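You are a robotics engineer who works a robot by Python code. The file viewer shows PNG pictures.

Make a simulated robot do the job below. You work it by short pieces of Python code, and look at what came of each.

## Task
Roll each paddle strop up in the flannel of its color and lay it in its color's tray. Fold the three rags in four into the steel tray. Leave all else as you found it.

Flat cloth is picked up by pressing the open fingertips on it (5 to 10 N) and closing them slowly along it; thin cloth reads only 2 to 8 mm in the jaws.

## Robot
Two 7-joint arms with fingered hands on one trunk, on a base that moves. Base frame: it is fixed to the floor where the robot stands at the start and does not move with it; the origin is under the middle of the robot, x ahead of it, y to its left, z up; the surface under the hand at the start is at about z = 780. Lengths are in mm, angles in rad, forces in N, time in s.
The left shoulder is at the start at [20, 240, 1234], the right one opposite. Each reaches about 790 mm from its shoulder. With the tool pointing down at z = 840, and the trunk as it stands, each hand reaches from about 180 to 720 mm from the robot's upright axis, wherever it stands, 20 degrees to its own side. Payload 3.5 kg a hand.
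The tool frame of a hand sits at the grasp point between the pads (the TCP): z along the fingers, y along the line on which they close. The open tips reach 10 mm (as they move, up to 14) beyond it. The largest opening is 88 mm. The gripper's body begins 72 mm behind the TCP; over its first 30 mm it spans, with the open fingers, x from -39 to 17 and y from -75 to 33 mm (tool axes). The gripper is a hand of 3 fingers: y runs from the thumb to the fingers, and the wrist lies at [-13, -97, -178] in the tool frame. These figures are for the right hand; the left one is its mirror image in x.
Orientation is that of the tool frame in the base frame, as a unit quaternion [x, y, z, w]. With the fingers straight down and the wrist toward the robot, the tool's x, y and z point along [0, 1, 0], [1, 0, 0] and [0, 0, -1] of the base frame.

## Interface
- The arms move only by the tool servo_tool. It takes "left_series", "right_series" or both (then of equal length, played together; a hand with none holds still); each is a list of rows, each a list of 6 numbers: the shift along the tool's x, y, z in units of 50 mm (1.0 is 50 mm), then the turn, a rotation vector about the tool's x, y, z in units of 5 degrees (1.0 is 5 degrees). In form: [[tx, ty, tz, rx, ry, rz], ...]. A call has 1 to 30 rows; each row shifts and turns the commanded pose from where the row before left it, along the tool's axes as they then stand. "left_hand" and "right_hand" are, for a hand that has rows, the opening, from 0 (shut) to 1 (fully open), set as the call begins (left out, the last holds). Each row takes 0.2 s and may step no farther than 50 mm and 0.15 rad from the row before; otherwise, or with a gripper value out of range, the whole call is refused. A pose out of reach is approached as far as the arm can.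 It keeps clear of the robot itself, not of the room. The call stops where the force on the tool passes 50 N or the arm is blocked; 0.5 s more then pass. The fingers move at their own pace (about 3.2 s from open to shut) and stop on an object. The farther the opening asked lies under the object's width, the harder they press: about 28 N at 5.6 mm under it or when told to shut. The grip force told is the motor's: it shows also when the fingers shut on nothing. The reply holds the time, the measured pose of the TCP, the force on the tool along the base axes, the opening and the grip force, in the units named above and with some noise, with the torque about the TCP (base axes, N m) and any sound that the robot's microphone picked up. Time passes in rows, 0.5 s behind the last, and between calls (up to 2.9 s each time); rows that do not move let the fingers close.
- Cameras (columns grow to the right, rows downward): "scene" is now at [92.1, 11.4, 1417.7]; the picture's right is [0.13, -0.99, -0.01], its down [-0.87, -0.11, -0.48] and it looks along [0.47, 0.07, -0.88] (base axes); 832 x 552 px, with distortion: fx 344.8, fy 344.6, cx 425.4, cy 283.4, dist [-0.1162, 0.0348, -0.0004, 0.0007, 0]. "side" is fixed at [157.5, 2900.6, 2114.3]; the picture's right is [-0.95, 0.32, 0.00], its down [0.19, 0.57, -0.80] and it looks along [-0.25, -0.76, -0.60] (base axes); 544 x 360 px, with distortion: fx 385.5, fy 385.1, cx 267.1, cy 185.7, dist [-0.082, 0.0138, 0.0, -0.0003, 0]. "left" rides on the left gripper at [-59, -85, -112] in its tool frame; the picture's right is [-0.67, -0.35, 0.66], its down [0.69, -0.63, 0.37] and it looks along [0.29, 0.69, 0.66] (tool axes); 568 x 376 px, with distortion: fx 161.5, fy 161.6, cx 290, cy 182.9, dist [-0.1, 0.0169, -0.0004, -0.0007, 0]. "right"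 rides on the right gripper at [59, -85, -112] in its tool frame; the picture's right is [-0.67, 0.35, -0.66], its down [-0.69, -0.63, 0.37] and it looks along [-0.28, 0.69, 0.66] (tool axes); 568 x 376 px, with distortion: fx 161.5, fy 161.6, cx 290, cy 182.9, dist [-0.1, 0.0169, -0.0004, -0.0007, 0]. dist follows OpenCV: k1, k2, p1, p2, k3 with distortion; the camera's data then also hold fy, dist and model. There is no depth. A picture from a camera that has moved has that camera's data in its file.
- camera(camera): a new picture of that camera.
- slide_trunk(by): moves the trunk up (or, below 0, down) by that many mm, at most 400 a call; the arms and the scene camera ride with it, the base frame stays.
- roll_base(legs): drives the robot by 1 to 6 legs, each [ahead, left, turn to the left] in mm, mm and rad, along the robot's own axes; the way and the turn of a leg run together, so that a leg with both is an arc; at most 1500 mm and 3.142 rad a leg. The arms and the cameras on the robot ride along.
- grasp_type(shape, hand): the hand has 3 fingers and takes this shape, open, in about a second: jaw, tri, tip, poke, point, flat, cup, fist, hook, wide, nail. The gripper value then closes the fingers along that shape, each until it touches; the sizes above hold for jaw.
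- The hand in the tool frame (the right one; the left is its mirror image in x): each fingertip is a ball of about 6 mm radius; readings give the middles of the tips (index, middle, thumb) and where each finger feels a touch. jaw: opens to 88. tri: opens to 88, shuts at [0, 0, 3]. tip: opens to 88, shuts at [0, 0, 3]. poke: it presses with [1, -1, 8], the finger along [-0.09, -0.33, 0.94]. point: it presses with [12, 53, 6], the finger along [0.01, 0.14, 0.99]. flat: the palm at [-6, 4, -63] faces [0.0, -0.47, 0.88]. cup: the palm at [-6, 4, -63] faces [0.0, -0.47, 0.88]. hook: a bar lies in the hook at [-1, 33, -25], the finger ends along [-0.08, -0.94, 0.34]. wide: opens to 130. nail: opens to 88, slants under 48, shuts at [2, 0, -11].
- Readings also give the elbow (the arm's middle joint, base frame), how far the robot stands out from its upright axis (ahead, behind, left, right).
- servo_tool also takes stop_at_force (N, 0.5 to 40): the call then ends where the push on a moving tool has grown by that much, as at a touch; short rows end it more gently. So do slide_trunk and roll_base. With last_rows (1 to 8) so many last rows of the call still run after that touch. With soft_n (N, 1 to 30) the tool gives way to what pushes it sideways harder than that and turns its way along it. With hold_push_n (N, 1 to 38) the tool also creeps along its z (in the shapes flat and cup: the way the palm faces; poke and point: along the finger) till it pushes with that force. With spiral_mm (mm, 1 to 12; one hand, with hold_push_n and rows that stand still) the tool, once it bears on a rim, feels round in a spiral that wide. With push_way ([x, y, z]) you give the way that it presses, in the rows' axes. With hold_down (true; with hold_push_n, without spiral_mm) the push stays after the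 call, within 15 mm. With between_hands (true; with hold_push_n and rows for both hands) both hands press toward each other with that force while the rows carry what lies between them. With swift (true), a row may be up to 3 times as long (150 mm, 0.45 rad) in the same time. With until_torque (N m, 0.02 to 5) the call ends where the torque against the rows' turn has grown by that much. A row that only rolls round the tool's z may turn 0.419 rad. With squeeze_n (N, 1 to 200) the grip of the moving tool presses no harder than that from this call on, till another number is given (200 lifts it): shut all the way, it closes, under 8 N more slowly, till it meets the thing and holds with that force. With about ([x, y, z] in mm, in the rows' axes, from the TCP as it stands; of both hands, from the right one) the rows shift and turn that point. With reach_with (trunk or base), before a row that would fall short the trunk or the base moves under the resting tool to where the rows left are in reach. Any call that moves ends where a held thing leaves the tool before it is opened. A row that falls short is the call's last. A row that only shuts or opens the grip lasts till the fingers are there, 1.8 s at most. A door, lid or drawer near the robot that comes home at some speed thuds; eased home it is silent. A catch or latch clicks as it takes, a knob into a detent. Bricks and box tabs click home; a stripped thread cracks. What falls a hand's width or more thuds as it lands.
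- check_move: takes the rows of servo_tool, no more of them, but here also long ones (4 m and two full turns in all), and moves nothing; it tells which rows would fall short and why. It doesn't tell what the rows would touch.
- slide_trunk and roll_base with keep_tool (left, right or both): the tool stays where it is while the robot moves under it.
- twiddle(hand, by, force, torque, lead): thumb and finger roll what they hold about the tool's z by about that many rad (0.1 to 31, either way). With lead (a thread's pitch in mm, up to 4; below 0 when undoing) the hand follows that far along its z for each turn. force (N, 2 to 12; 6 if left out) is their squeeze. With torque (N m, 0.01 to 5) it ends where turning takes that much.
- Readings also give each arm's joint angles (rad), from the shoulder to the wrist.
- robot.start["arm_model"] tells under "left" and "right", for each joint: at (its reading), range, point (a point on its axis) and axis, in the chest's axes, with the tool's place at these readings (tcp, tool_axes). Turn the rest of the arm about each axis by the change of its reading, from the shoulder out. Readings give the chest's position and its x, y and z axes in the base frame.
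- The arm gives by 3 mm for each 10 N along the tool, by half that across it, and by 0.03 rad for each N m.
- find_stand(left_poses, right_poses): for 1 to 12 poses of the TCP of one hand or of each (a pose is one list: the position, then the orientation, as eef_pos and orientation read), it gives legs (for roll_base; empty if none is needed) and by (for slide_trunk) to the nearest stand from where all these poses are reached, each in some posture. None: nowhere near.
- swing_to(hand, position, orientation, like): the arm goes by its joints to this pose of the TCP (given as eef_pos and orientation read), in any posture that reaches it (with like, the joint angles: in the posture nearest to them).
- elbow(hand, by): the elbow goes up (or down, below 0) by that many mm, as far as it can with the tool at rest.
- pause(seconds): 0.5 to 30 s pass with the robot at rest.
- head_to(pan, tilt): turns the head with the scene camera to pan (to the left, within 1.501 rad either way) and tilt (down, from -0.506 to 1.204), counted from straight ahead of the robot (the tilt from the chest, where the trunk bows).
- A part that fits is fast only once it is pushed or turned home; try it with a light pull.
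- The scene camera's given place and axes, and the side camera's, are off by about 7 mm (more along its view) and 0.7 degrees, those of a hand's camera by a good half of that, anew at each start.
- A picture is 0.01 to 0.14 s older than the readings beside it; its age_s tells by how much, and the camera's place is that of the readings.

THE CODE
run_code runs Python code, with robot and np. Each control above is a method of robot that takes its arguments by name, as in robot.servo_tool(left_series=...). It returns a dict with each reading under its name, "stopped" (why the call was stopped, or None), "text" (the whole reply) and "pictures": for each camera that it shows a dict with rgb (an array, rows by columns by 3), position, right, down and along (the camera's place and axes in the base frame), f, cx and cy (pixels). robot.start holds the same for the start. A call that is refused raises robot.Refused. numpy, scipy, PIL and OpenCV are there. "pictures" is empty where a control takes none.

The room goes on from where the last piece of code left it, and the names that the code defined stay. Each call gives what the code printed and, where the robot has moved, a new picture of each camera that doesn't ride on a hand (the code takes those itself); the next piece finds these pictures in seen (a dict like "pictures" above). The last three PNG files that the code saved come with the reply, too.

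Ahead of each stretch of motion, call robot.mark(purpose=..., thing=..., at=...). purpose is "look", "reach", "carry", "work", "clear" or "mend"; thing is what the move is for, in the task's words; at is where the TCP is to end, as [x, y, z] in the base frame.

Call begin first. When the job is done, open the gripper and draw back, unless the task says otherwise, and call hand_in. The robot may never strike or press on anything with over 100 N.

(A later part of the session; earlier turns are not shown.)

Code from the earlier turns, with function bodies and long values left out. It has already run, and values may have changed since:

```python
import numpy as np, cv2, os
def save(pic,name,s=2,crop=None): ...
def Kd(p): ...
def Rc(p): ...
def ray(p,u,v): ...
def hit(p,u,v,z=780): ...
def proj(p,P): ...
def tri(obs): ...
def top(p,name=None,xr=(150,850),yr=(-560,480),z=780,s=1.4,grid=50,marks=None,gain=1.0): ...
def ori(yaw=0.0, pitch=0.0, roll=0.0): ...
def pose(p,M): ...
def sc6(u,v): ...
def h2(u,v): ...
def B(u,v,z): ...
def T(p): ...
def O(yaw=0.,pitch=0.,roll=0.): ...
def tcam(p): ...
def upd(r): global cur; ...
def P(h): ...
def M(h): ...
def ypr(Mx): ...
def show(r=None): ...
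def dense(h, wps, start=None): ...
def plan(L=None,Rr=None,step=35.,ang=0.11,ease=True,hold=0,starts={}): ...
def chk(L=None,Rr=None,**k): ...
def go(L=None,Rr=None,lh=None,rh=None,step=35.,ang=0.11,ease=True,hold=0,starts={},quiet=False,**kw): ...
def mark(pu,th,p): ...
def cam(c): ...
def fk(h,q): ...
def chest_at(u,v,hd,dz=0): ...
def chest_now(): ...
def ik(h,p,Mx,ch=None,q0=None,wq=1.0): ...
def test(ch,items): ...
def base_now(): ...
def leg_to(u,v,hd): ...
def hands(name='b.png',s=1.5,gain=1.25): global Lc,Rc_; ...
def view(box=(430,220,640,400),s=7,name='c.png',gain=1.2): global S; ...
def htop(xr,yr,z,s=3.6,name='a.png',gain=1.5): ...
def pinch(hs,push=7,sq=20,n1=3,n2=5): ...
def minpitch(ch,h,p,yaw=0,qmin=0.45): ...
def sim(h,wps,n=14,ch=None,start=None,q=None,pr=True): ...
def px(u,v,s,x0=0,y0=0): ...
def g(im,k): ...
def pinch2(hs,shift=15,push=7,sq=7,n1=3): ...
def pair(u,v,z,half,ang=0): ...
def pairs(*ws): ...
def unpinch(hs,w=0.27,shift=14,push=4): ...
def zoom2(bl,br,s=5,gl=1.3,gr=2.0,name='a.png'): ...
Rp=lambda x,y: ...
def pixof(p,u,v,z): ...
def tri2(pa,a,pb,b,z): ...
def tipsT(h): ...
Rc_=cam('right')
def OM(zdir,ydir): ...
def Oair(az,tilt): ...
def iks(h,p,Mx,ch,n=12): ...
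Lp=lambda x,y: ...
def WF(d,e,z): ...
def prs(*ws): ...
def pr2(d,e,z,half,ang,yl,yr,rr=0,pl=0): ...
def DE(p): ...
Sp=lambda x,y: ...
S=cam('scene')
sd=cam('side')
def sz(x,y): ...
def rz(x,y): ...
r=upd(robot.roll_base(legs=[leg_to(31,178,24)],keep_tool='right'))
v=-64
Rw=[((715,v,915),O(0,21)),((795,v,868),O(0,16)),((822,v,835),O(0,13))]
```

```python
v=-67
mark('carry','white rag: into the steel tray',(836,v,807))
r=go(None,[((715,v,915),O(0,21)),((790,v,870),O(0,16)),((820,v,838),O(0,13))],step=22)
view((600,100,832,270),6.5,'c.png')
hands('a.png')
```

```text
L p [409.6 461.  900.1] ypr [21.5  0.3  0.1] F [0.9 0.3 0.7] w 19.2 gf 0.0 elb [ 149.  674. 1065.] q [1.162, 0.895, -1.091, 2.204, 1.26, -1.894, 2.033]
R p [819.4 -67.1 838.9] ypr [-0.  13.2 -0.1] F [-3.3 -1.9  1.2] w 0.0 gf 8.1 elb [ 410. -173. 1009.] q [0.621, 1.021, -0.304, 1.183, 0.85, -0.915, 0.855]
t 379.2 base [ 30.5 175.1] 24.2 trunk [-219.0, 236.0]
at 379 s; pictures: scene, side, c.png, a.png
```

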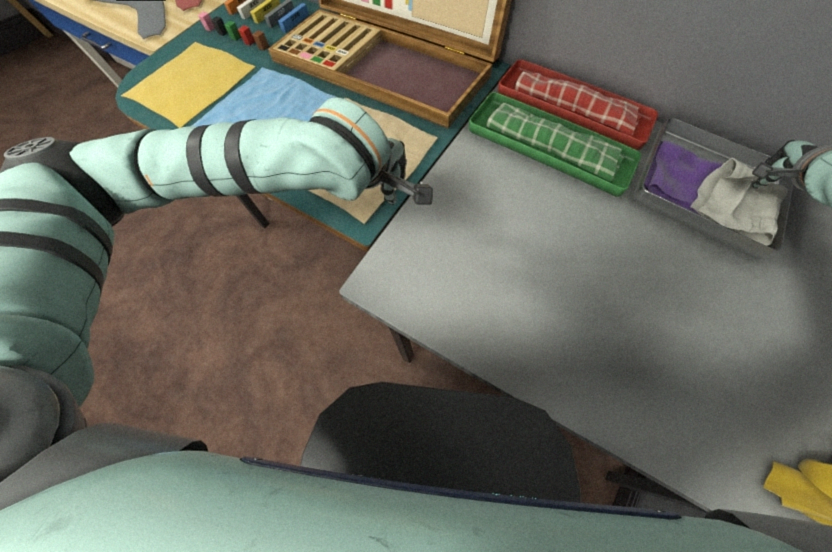

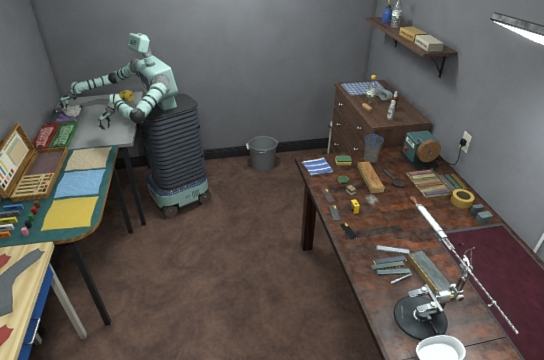

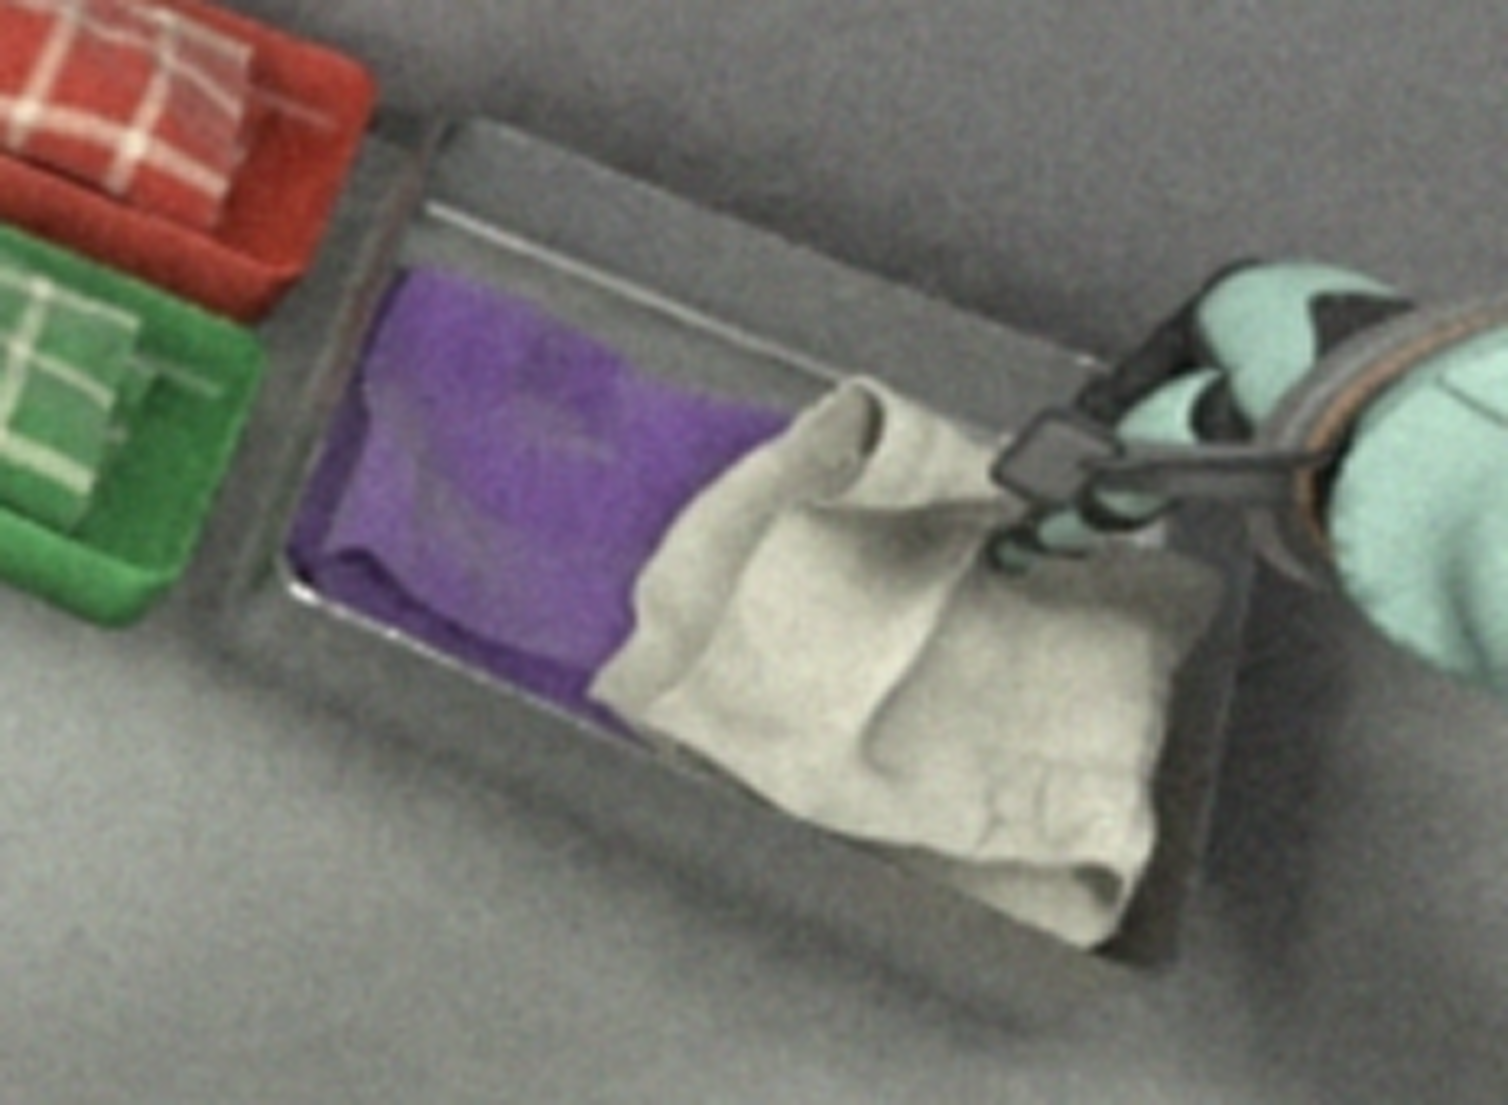

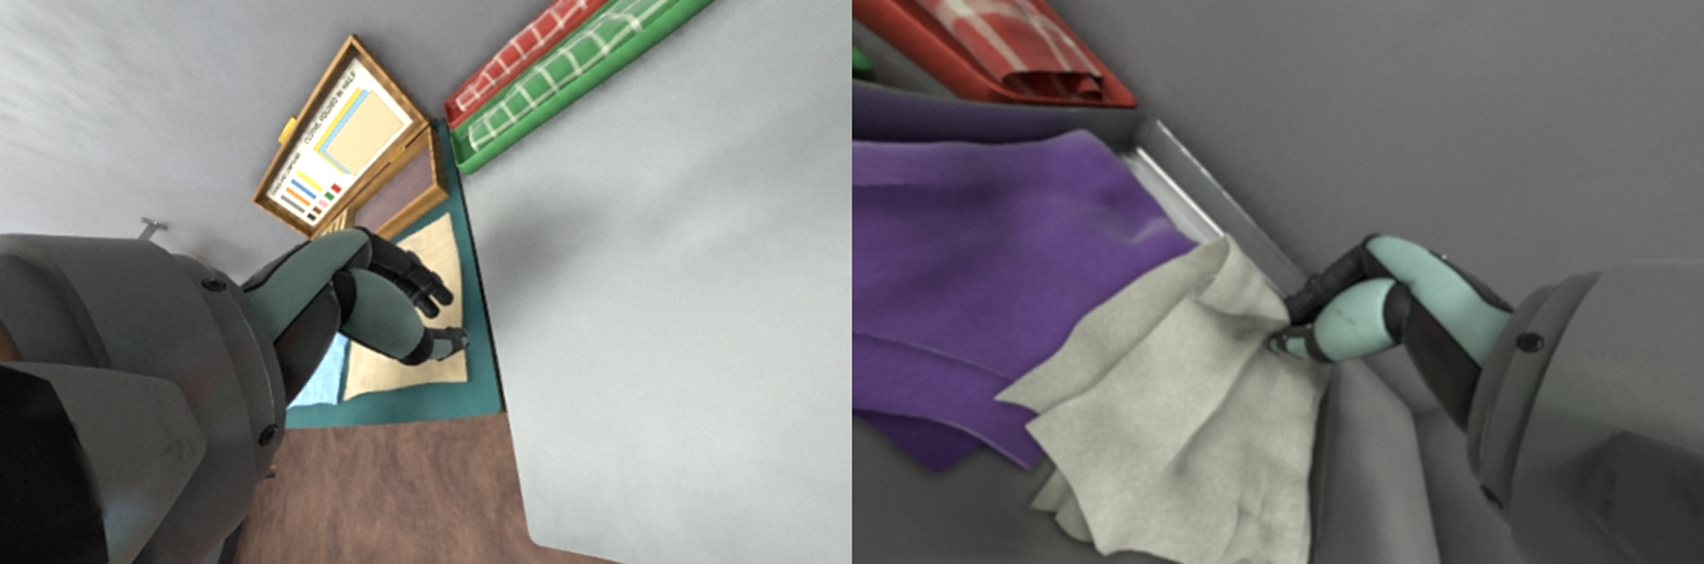

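```python
r=go(None,[((840,v,809),O(0,13))],step=9,stop_at_force=8)
hands('a.png')
view((600,100,832,270),6.5,'c.png')
```

```text
L p [409.7 461.1 900.1] ypr [21.5  0.3  0.1] F [0.9 0.2 0.7] w 19.2 gf 0.0 elb [ 149.  674. 1065.] q [1.162, 0.895, -1.091, 2.204, 1.26, -1.894, 2.033]
R p [840.5 -67.8 809. ] ypr [-0.1 13.   0.1] F [-3.5 -1.7  1.6] w 0.0 gf 7.9 elb [ 426. -144. 1004.] q [0.714, 0.942, -0.353, 0.955, 0.84, -0.777, 0.714]
t 381.3 base [ 30.5 175.1] 24.2 trunk [-219.0, 236.0]
at 381 s; pictures: scene, side, a.png, c.png
```

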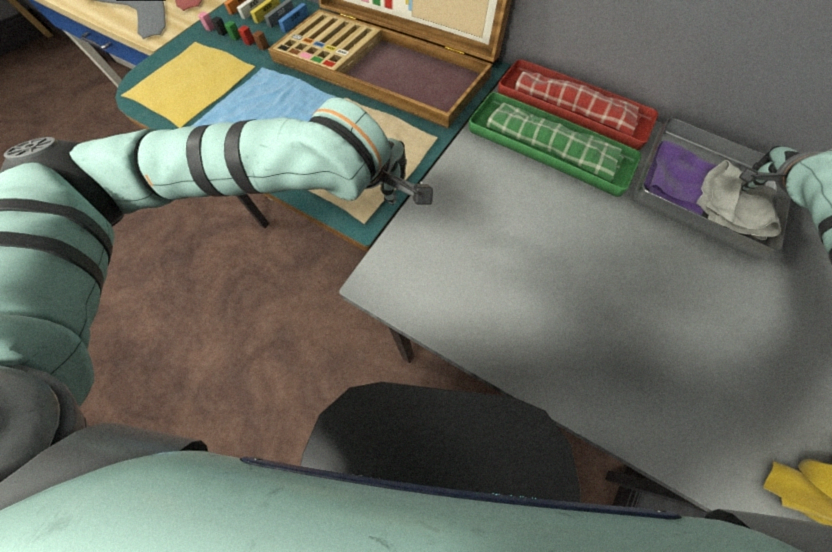

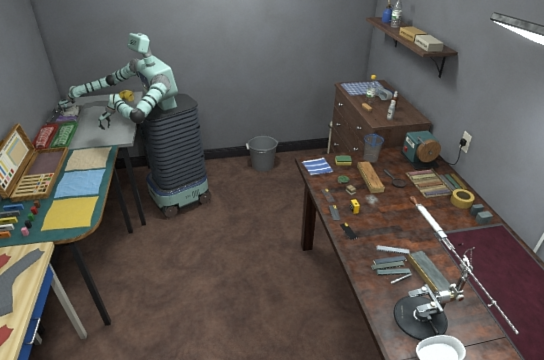

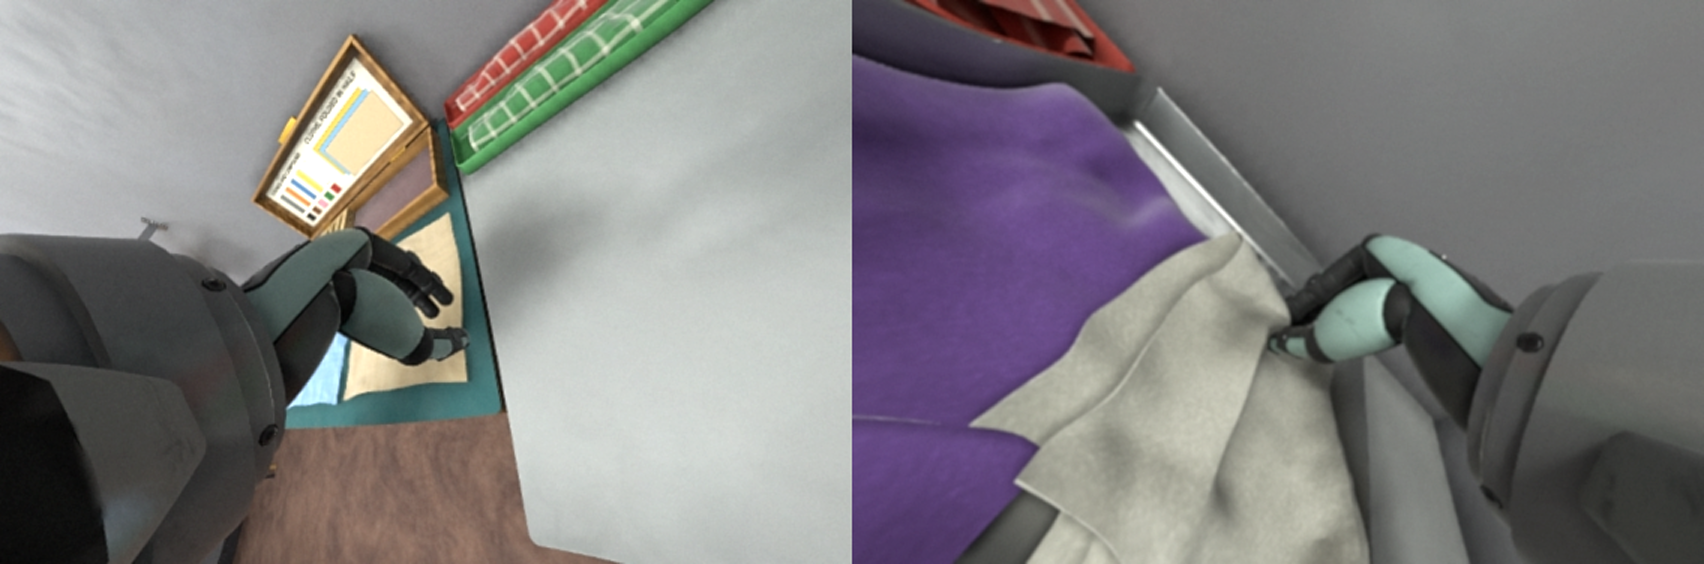

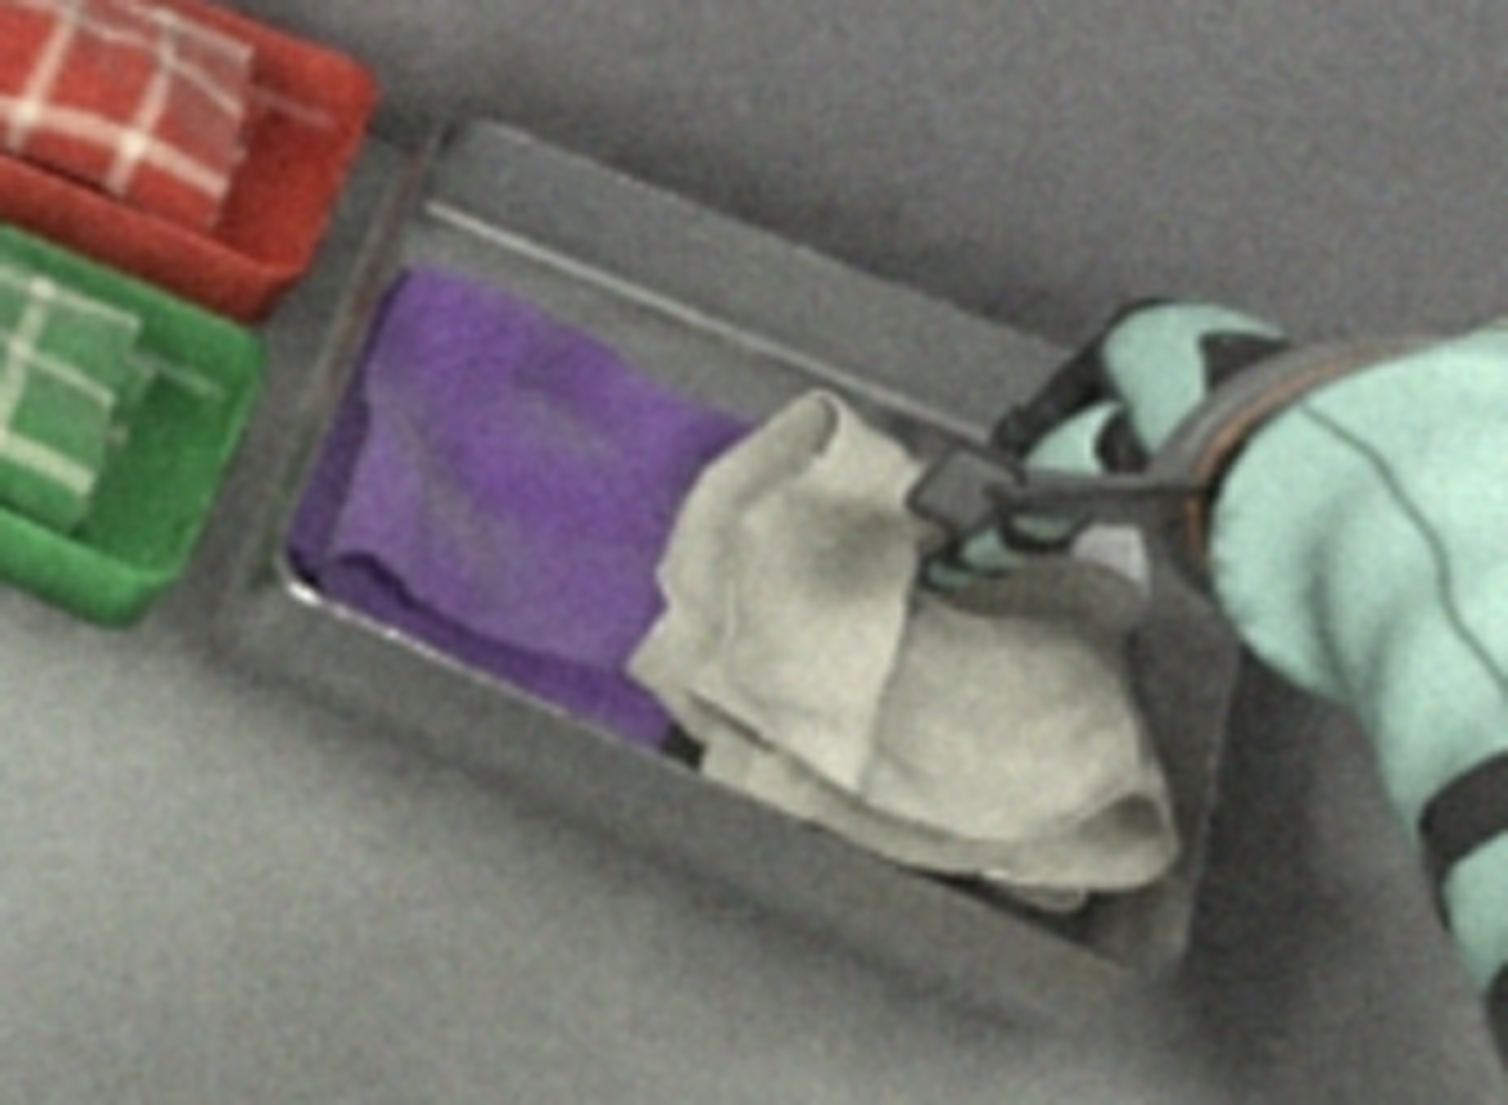

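```python
mark('clear','white rag: let go in the steel tray',(830,-75,885))
r=go(None,[((847,v,809),O(0,13))],rh=0.27,step=3,hold=2,quiet=True)
r=go(None,[((847,v,845),O(0,13)),((825,-85,890),O(0,13))],step=20)
hands('a.png')
view((600,100,832,270),6.5,'c.png')
```

```text
L p [409.6 460.9 900.1] ypr [21.5  0.3  0.1] F [1.1 0.6 0.3] w 19.2 gf 0.1 elb [ 149.  674. 1065.] q [1.162, 0.895, -1.091, 2.203, 1.258, -1.892, 2.032]
R p [825.  -85.9 890.4] ypr [-0.1 13.   0.1] F [-0.3 -1.3 -0.9] w 25.0 gf 0.1 elb [ 413. -186. 1034.] q [0.649, 1.107, -0.262, 1.211, 0.991, -1.004, 0.803]
t 384.2 base [ 30.5 175.1] 24.2 trunk [-219.0, 236.0]
at 384 s; pictures: scene, side, a.png, c.png
```

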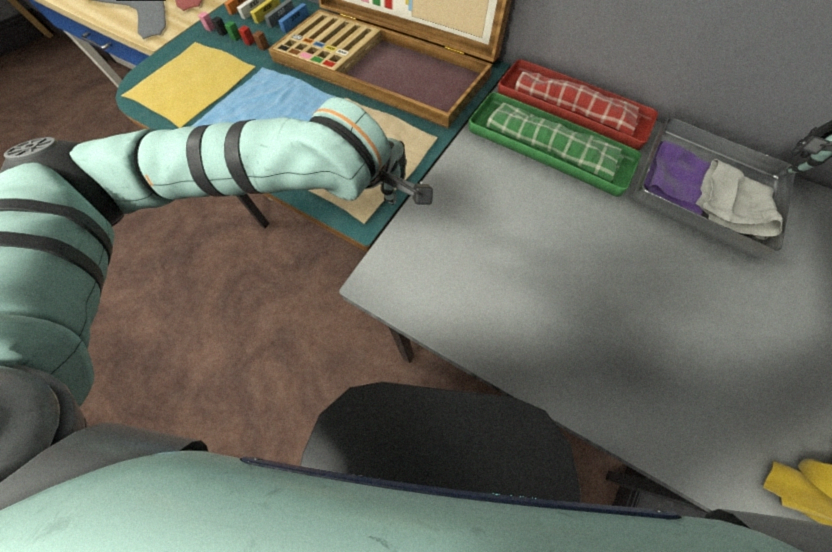

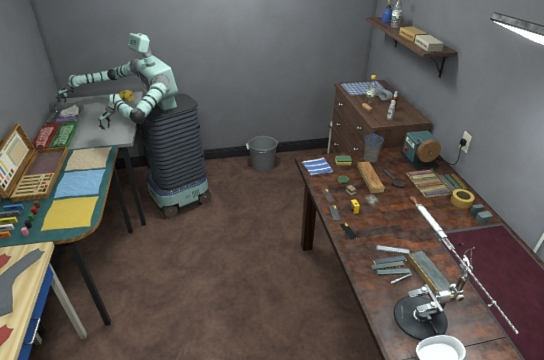

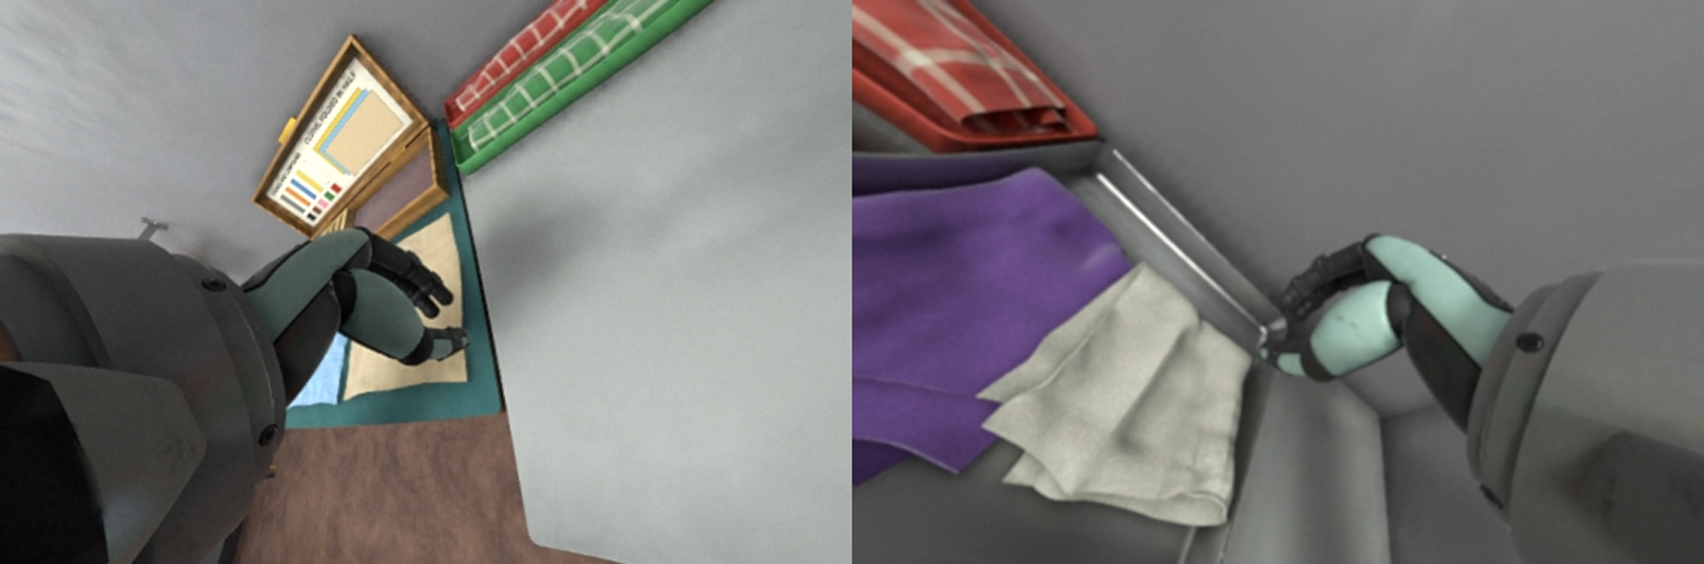

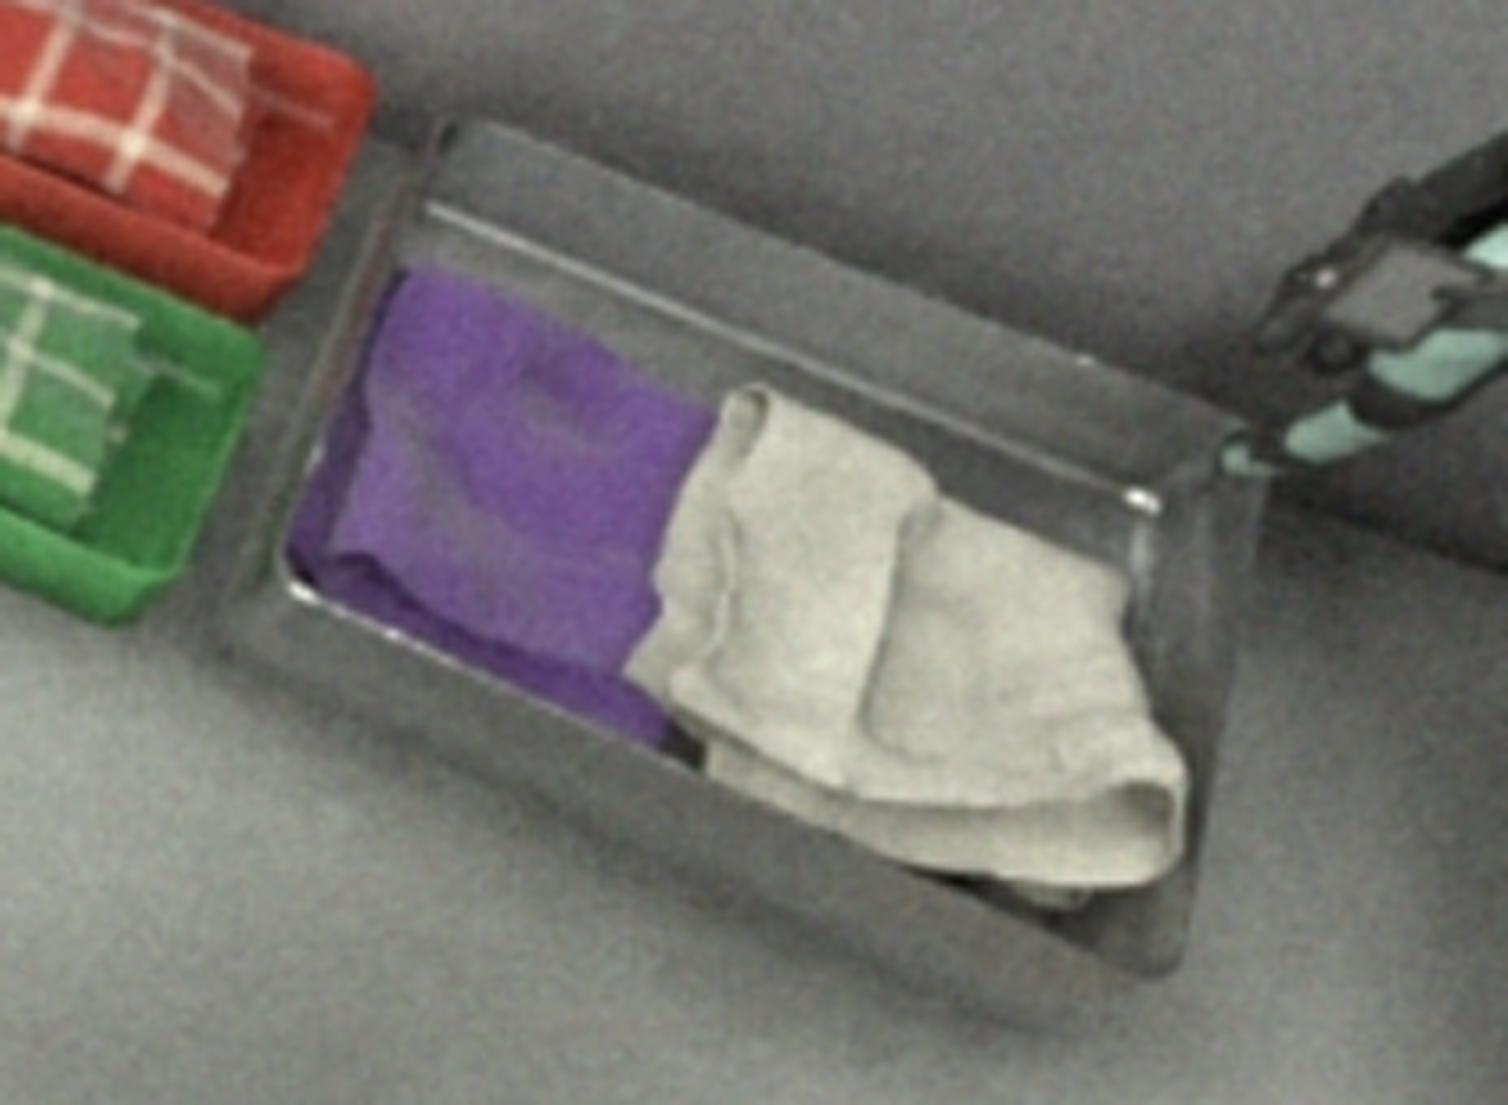

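```python
def sz(x,y): return (S,600+x/6.5,100+y/6.5)
for n,a,b in [('c1',sz(625,665),rz(978,398)),('c2',sz(672,680),rz(983,428)),('c3',sz(710,775),rz(1003,480)),('foldL',sz(755,385),rz(1140,263)),('foldR',sz(1125,580),rz(1250,357)),('nearR top',sz(1150,785),rz(1205,495)),('nearR',sz(1170,870),rz(1222,524)),('notch',sz(940,495),rz(1200,322))]:
    print(n,tri([a,b]))
save(np.clip(Rc_['rgb']*1.5,0,255).astype(np.uint8),'a.png',6,(60,160,300,376))
top(Rc_,'c.png',xr=(670,950),yr=(-170,130),z=805,s=4,gain=1.5)
```

```text
c1 (array([740.2,   5.8, 805.2]), [4.814117153540045, 4.81411715354007])
c2 (array([732.5,  -5.3, 813.8]), [6.06078975979604, 6.060789759796173])
c3 (array([721.3, -27.7, 800.6]), [4.174252564296313, 4.174252564296414])
foldL (array([844. ,   4.4, 826.9]), [4.3057346389465705, 4.305734638946606])
foldR (array([ 846.1, -114.4,  817.8]), [1.1188502196965118, 1.1188502196965875])
nearR top (array([ 741.1, -110. ,  841. ]), [1.965540404144869, 1.9655404041449098])
nearR (array([ 735.4, -133.8,  824.7]), [0.31803765187428973, 0.31803765187442584])
notch (array([839.8, -57.5, 822.8]), [3.386600131491405, 3.3866001314915937])
at 384 s; pictures: a.png, c.png
```

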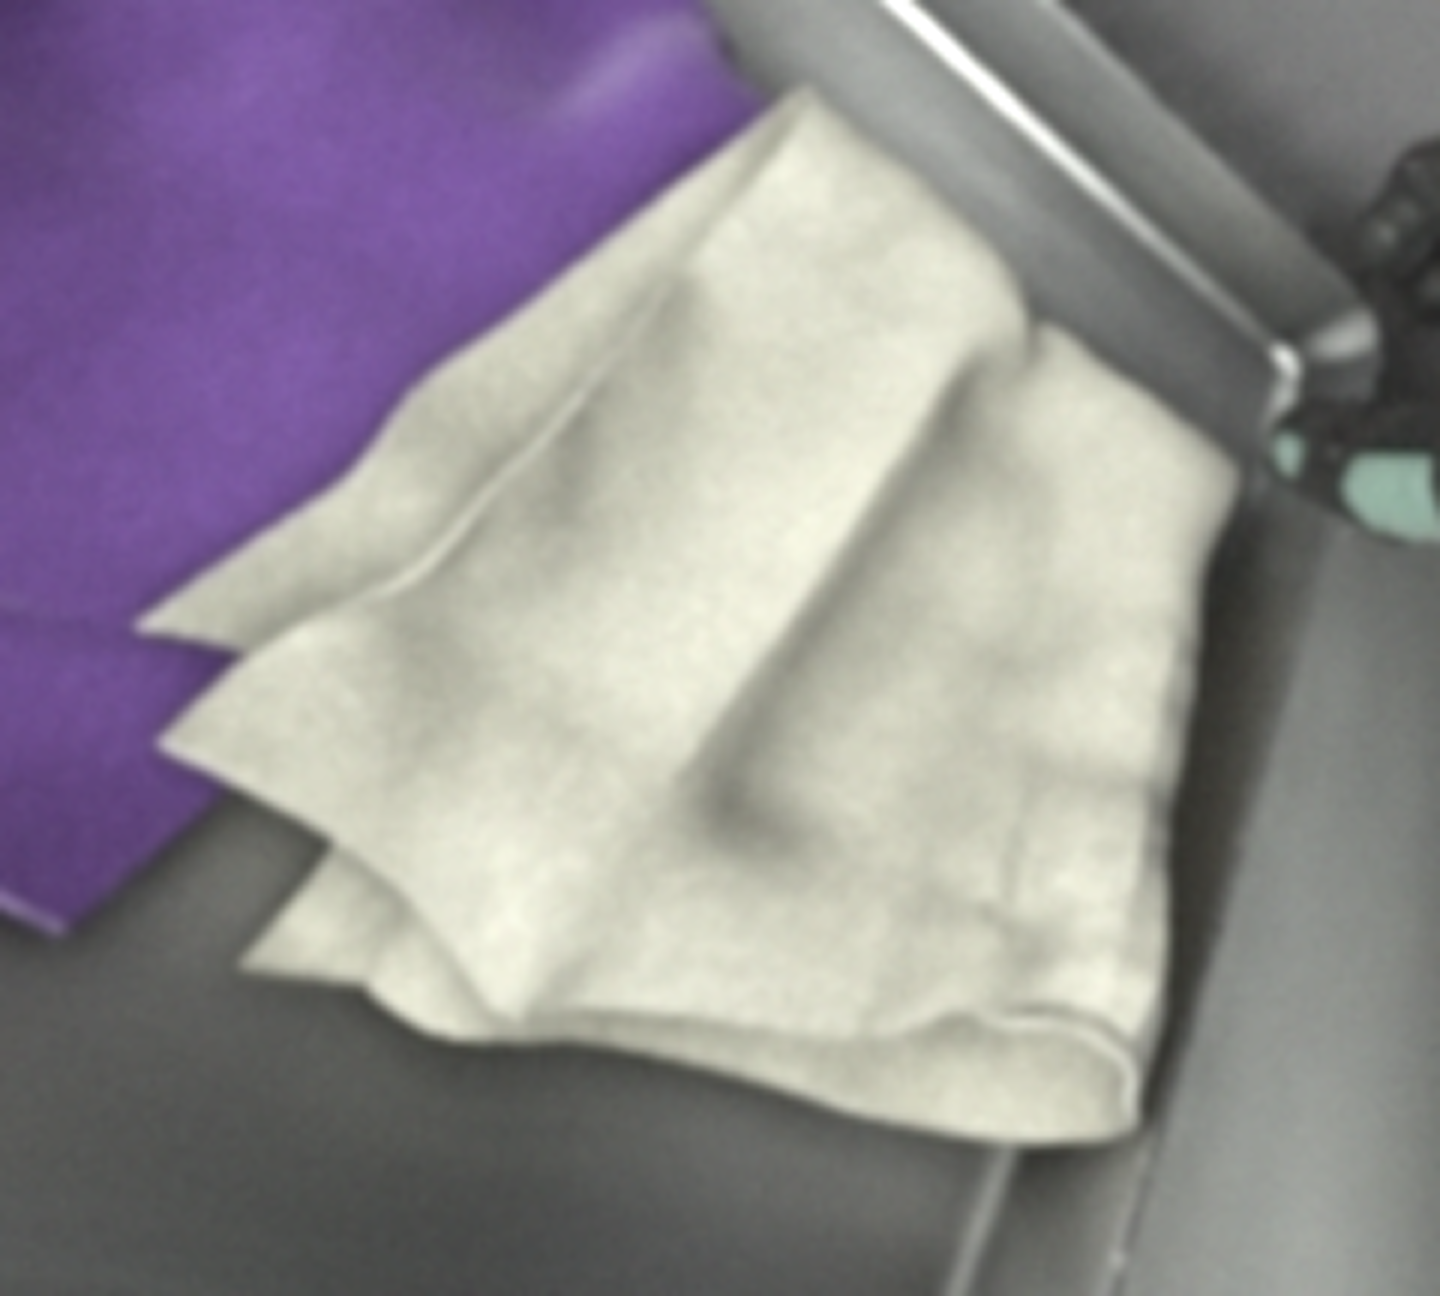

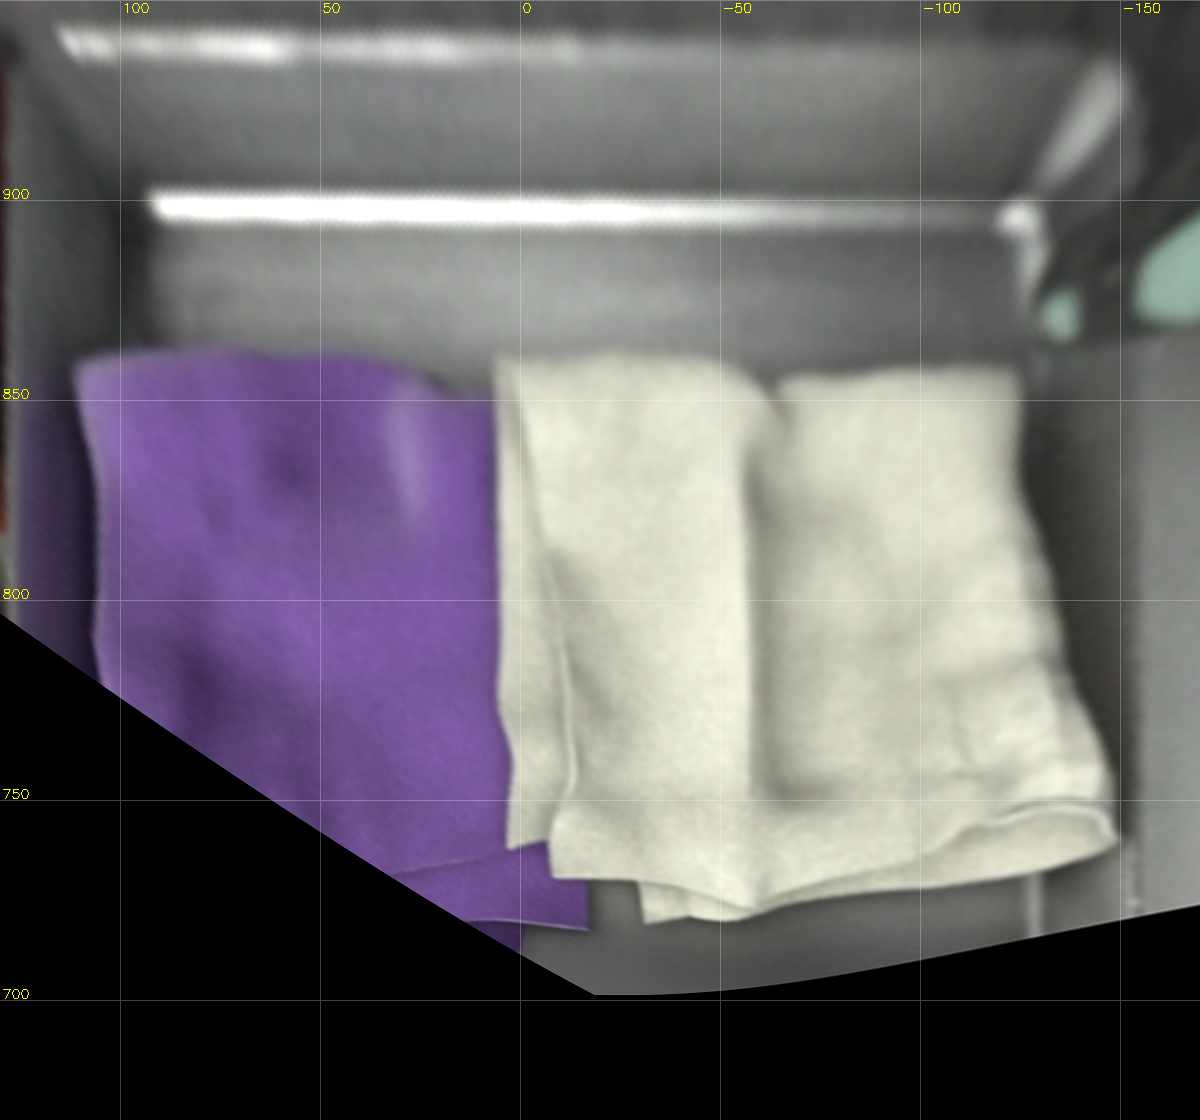

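```python
Rw=[((797,-106,872),O(0,3)),((792,-110,845),O(0,1))]
print(chk(None,Rw+[((792,-110,797),O(0,1))]))
```

```text
every row is in reach
right fingertips at the last pose, as now bent (base frame): [[789.0, -211.0, 794.0], [788.0, -225.0, 794.0], [752.0, -211.0, 795.0]]
at 384 s; pictures: scene, side
```

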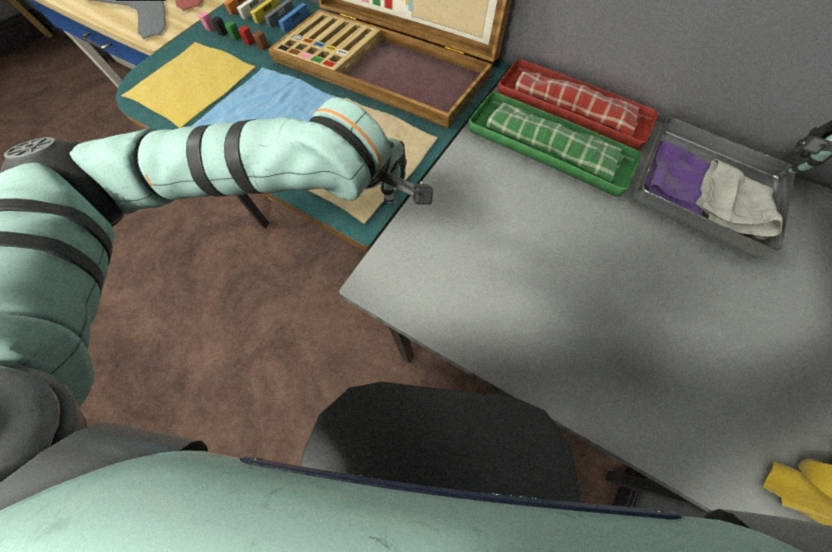

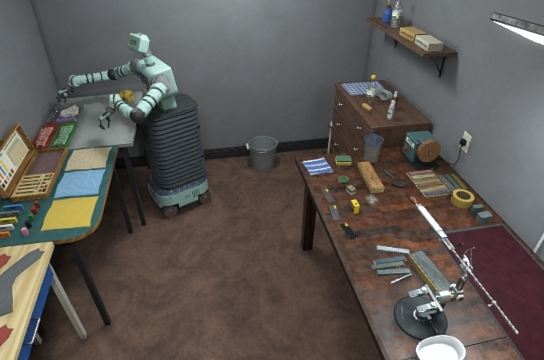

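```python
mark('work','white rag: pat the fold flat',(792,-110,798))
r=go(None,Rw,rh=0.88,step=9,quiet=True)
r=go(None,[((792,-110,796),O(0,1))],step=8,stop_at_force=10,hold=1)
hands('b.png')
mark('clear','white rag',(770,-110,885))
r=go(None,[((792,-110,850),O(0,1)),((775,-110,885),O(0,1))],step=20)
hands('a.png')
view((600,100,832,270),6.5,'c.png')
```

```text
L p [409.5 461.2 900.1] ypr [21.5  0.3  0.1] F [1.1 0.6 0.3] w 19.2 gf 0.1 elb [ 149.  674. 1065.] q [1.162, 0.895, -1.091, 2.203, 1.258, -1.892, 2.032]
R p [ 791.  -109.5  797. ] ypr [0.1 0.6 0.2] F [-0.6 -2.5  4.1] w 77.4 gf 0.0 elb [ 409. -176. 1012.] q [0.618, 1.037, -0.302, 1.03, 1.141, -1.009, 0.63]
t 389.0 base [ 30.5 175.1] 24.2 trunk [-219.0, 236.0]
L p [409.9 461.1 899.9] ypr [21.5  0.3  0.1] F [1.  0.6 0.2] w 19.2 gf 0.1 elb [ 149.  674. 1065.] q [1.162, 0.895, -1.089, 2.203, 1.26, -1.894, 2.032]
R p [ 775.6 -109.6  883.7] ypr [0.1 1.1 0.1] F [-0.7 -2.2 -0.8] w 77.4 gf 0.0 elb [ 399. -213. 1053.] q [0.572, 1.22, -0.258, 1.297, 1.278, -1.21, 0.82]
t 390.8 base [ 30.5 175.1] 24.2 trunk [-219.0, 236.0]
at 391 s; pictures: scene, side, b.png, a.png, c.png
```

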